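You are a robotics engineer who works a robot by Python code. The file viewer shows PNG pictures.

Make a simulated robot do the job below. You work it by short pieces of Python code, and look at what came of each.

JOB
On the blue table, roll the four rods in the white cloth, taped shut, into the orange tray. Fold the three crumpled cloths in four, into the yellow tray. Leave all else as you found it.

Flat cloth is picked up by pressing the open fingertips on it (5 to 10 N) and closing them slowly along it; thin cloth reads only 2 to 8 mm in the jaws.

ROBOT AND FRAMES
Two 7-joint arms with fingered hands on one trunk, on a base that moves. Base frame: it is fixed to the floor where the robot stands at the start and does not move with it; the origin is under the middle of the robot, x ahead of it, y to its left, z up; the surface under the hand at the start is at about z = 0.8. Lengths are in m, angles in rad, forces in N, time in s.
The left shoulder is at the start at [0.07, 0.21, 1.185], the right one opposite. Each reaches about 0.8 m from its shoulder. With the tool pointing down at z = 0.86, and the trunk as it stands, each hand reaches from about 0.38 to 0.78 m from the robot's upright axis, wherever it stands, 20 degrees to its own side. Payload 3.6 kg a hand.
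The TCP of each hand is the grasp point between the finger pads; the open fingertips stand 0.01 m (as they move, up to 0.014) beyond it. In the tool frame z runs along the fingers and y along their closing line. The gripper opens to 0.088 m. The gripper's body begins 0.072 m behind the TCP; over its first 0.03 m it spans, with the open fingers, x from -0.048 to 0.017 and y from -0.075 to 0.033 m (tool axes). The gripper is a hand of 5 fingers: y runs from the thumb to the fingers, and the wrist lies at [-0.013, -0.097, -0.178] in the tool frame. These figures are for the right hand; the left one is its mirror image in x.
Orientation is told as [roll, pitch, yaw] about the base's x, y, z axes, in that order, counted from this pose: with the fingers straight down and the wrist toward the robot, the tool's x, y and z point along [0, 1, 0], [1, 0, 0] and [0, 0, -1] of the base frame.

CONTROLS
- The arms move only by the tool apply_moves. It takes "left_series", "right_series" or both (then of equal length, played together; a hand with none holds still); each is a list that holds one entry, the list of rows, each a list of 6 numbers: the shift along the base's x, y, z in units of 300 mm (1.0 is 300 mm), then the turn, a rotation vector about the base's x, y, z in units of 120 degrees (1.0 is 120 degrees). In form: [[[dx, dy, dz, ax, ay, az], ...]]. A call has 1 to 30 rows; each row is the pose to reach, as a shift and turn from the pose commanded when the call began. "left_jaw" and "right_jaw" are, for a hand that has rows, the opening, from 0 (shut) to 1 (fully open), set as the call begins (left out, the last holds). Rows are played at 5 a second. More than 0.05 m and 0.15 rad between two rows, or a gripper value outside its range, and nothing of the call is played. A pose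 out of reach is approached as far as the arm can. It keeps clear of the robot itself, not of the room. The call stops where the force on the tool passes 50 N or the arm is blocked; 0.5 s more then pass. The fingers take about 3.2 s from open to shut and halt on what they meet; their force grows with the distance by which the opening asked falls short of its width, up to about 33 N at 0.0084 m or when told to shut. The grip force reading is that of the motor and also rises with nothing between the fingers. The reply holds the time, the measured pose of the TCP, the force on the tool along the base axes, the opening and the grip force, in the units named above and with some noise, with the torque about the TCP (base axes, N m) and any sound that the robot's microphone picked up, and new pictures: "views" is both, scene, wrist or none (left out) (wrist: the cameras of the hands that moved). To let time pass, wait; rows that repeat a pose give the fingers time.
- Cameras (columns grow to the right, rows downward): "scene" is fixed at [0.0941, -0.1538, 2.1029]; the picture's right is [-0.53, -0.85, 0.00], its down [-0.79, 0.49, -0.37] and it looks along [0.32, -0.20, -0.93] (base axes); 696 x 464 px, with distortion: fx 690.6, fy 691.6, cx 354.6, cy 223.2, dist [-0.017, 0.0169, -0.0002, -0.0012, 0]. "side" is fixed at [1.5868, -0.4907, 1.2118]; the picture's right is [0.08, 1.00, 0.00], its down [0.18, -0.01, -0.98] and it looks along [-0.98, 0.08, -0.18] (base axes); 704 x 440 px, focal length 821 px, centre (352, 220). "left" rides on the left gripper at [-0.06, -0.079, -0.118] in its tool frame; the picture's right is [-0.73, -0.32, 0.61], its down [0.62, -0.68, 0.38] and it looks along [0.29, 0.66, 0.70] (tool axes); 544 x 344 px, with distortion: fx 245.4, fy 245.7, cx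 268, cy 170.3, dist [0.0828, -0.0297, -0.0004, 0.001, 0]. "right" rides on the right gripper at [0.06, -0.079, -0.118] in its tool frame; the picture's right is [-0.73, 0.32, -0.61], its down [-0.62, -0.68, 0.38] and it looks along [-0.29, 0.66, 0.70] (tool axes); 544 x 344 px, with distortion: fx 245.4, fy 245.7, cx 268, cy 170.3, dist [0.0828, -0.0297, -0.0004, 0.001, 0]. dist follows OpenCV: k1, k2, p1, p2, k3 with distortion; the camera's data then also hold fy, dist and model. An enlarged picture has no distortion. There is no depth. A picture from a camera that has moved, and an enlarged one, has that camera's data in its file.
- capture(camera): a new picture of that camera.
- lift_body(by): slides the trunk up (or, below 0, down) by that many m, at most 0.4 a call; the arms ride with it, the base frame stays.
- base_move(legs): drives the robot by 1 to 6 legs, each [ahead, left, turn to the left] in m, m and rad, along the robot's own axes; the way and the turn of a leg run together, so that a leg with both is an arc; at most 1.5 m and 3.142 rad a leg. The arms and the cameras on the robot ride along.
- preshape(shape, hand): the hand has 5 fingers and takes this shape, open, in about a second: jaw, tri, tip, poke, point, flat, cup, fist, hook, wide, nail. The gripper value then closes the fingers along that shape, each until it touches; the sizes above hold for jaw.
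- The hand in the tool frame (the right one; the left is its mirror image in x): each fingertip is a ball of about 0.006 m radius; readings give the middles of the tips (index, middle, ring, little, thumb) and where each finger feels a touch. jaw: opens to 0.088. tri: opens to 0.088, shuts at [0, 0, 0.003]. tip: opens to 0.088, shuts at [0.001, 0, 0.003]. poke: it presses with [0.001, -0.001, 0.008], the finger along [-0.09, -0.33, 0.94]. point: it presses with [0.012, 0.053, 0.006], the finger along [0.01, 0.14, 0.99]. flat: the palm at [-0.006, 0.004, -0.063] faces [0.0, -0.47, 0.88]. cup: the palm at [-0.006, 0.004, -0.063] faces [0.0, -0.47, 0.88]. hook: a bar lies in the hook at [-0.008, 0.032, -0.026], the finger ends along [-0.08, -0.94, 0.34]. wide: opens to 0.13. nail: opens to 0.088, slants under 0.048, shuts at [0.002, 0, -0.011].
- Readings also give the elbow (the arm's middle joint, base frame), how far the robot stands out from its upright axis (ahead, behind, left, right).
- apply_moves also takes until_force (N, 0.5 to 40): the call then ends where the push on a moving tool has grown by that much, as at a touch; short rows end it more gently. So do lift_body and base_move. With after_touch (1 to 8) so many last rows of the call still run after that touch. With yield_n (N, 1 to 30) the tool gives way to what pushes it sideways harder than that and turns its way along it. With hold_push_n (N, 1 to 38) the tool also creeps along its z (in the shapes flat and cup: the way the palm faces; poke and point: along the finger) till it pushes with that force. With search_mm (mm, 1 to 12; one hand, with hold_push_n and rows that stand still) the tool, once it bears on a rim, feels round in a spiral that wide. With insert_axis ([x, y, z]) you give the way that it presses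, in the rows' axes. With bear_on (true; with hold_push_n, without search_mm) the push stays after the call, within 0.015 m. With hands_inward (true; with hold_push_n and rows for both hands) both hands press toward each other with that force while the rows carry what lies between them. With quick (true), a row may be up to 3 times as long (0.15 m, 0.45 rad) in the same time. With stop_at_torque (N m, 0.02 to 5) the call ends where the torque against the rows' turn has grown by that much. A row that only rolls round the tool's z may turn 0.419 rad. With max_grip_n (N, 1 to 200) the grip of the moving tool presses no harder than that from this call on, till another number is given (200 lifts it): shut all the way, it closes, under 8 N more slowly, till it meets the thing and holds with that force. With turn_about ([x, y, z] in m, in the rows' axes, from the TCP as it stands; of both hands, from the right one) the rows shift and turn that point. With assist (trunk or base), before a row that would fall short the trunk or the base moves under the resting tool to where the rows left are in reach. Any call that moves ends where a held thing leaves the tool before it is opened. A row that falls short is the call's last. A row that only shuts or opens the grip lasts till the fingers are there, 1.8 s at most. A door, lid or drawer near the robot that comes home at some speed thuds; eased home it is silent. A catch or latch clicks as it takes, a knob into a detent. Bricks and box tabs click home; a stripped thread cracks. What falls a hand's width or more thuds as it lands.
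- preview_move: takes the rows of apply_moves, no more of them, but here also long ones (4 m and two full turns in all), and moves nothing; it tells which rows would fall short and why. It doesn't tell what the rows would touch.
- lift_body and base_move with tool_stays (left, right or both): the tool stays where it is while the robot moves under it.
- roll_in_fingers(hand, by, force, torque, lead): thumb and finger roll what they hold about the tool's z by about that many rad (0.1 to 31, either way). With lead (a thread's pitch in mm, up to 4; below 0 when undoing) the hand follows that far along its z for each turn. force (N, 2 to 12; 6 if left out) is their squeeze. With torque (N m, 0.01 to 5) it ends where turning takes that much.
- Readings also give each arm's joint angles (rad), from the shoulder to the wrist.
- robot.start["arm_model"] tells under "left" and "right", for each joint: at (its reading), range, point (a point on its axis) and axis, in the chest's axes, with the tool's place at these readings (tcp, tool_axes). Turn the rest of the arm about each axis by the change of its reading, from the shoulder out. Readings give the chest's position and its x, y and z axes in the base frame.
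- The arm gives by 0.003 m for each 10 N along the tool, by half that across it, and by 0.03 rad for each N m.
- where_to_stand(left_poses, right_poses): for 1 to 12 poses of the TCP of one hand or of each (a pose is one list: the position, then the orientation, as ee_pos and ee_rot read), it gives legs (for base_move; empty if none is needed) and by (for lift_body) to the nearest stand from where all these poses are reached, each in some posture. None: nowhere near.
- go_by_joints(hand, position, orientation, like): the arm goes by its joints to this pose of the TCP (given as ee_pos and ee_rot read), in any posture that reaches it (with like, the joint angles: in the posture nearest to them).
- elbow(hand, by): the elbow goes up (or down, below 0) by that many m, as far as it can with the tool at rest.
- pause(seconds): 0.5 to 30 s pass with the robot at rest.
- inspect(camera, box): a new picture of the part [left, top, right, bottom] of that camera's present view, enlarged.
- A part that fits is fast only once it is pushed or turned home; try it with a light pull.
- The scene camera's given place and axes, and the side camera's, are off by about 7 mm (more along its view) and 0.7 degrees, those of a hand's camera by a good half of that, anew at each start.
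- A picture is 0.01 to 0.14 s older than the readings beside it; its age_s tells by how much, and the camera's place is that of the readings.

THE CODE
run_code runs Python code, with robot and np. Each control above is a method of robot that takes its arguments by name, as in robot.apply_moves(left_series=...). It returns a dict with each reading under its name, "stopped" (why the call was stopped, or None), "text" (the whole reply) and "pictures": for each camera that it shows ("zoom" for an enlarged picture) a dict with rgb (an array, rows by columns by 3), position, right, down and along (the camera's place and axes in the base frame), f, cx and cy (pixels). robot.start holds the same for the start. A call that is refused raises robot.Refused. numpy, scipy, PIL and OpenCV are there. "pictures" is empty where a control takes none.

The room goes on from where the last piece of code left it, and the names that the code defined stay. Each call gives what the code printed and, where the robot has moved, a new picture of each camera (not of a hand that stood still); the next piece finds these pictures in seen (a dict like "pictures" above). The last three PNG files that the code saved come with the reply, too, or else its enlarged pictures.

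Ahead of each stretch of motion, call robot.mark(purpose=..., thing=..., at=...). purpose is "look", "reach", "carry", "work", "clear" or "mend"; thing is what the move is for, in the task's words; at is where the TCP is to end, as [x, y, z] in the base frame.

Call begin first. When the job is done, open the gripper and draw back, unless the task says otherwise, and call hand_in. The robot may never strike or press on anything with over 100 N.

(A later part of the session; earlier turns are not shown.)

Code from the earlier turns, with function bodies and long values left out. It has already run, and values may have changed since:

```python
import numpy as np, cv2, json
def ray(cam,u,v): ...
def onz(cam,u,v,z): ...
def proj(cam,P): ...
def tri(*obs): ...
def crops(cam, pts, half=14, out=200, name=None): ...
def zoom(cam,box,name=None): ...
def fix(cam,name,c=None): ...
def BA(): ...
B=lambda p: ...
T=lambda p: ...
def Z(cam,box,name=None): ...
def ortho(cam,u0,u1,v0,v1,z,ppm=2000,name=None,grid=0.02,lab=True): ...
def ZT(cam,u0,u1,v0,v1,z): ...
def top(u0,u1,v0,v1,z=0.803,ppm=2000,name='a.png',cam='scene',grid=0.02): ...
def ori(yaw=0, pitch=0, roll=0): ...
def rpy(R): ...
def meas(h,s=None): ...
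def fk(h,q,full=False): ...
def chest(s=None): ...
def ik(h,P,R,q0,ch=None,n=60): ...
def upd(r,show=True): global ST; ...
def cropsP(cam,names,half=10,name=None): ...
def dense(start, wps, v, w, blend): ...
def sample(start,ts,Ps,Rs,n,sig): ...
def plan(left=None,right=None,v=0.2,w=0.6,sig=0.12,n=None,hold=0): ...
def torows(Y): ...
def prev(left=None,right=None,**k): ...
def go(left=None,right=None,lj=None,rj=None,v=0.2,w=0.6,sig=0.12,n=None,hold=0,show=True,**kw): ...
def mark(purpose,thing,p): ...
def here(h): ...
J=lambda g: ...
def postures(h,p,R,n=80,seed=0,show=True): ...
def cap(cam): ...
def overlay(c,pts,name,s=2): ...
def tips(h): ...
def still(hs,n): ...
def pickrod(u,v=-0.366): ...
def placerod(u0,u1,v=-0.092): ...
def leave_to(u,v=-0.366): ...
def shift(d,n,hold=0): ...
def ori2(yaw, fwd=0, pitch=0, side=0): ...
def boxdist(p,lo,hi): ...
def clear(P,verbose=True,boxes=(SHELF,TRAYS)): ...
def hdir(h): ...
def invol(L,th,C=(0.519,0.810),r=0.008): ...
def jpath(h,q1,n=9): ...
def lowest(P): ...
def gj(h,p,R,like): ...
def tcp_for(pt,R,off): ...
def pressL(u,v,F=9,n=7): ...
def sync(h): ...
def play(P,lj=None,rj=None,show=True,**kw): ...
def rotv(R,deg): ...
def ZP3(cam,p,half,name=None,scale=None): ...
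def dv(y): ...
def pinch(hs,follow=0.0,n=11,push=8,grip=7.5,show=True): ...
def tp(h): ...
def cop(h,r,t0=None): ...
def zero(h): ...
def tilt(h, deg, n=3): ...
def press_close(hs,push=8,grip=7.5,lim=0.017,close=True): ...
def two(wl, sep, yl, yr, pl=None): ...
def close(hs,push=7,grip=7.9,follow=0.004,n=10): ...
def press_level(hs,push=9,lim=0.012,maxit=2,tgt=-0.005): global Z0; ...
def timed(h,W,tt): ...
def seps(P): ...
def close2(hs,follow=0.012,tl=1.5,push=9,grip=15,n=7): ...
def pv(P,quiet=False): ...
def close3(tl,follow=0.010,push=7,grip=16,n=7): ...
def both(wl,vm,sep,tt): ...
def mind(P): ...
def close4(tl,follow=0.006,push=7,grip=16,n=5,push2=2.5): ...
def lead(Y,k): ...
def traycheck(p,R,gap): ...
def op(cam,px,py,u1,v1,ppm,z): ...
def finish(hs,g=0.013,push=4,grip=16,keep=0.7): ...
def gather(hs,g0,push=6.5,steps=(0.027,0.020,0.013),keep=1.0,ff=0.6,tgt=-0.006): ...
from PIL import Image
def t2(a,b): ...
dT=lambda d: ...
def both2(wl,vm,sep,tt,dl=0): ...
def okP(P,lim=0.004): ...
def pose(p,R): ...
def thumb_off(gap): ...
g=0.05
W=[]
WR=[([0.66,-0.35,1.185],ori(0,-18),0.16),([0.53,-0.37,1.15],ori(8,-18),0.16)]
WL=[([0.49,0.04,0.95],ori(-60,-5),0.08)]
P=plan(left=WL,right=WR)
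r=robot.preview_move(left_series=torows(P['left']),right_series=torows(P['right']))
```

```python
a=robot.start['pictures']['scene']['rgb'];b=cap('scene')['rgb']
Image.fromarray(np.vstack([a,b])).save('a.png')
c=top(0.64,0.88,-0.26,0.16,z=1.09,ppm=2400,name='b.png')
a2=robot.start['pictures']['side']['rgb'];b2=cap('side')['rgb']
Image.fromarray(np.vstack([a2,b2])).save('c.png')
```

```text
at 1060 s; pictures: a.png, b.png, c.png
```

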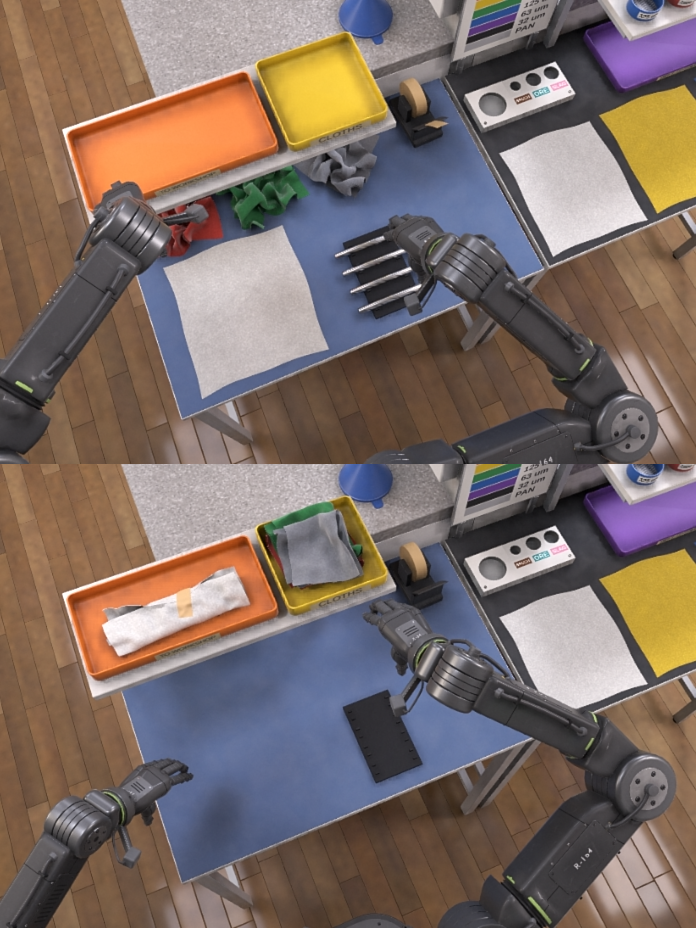

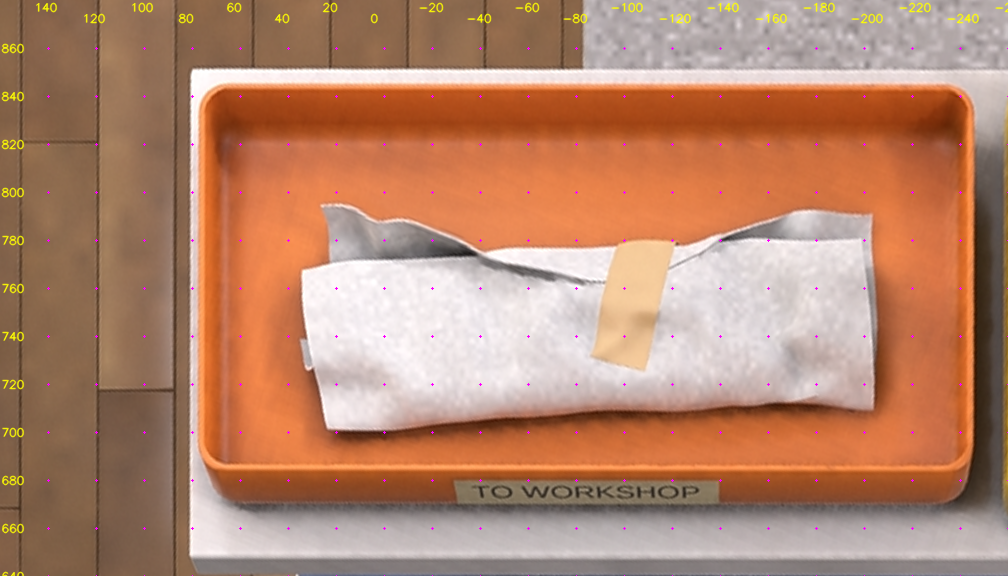

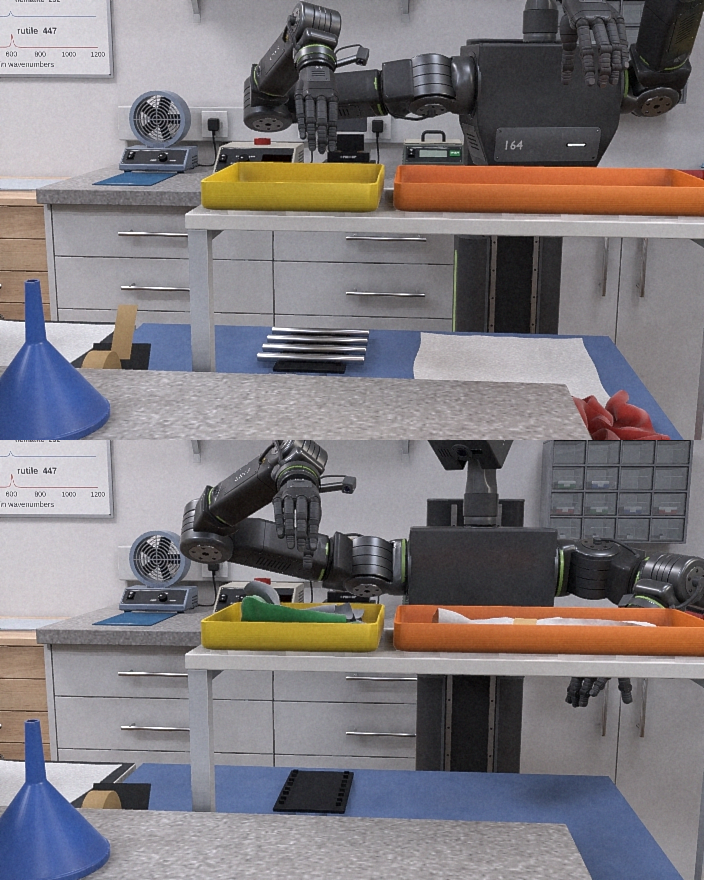

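Request:
hand_in()

```text
Handed in.
```

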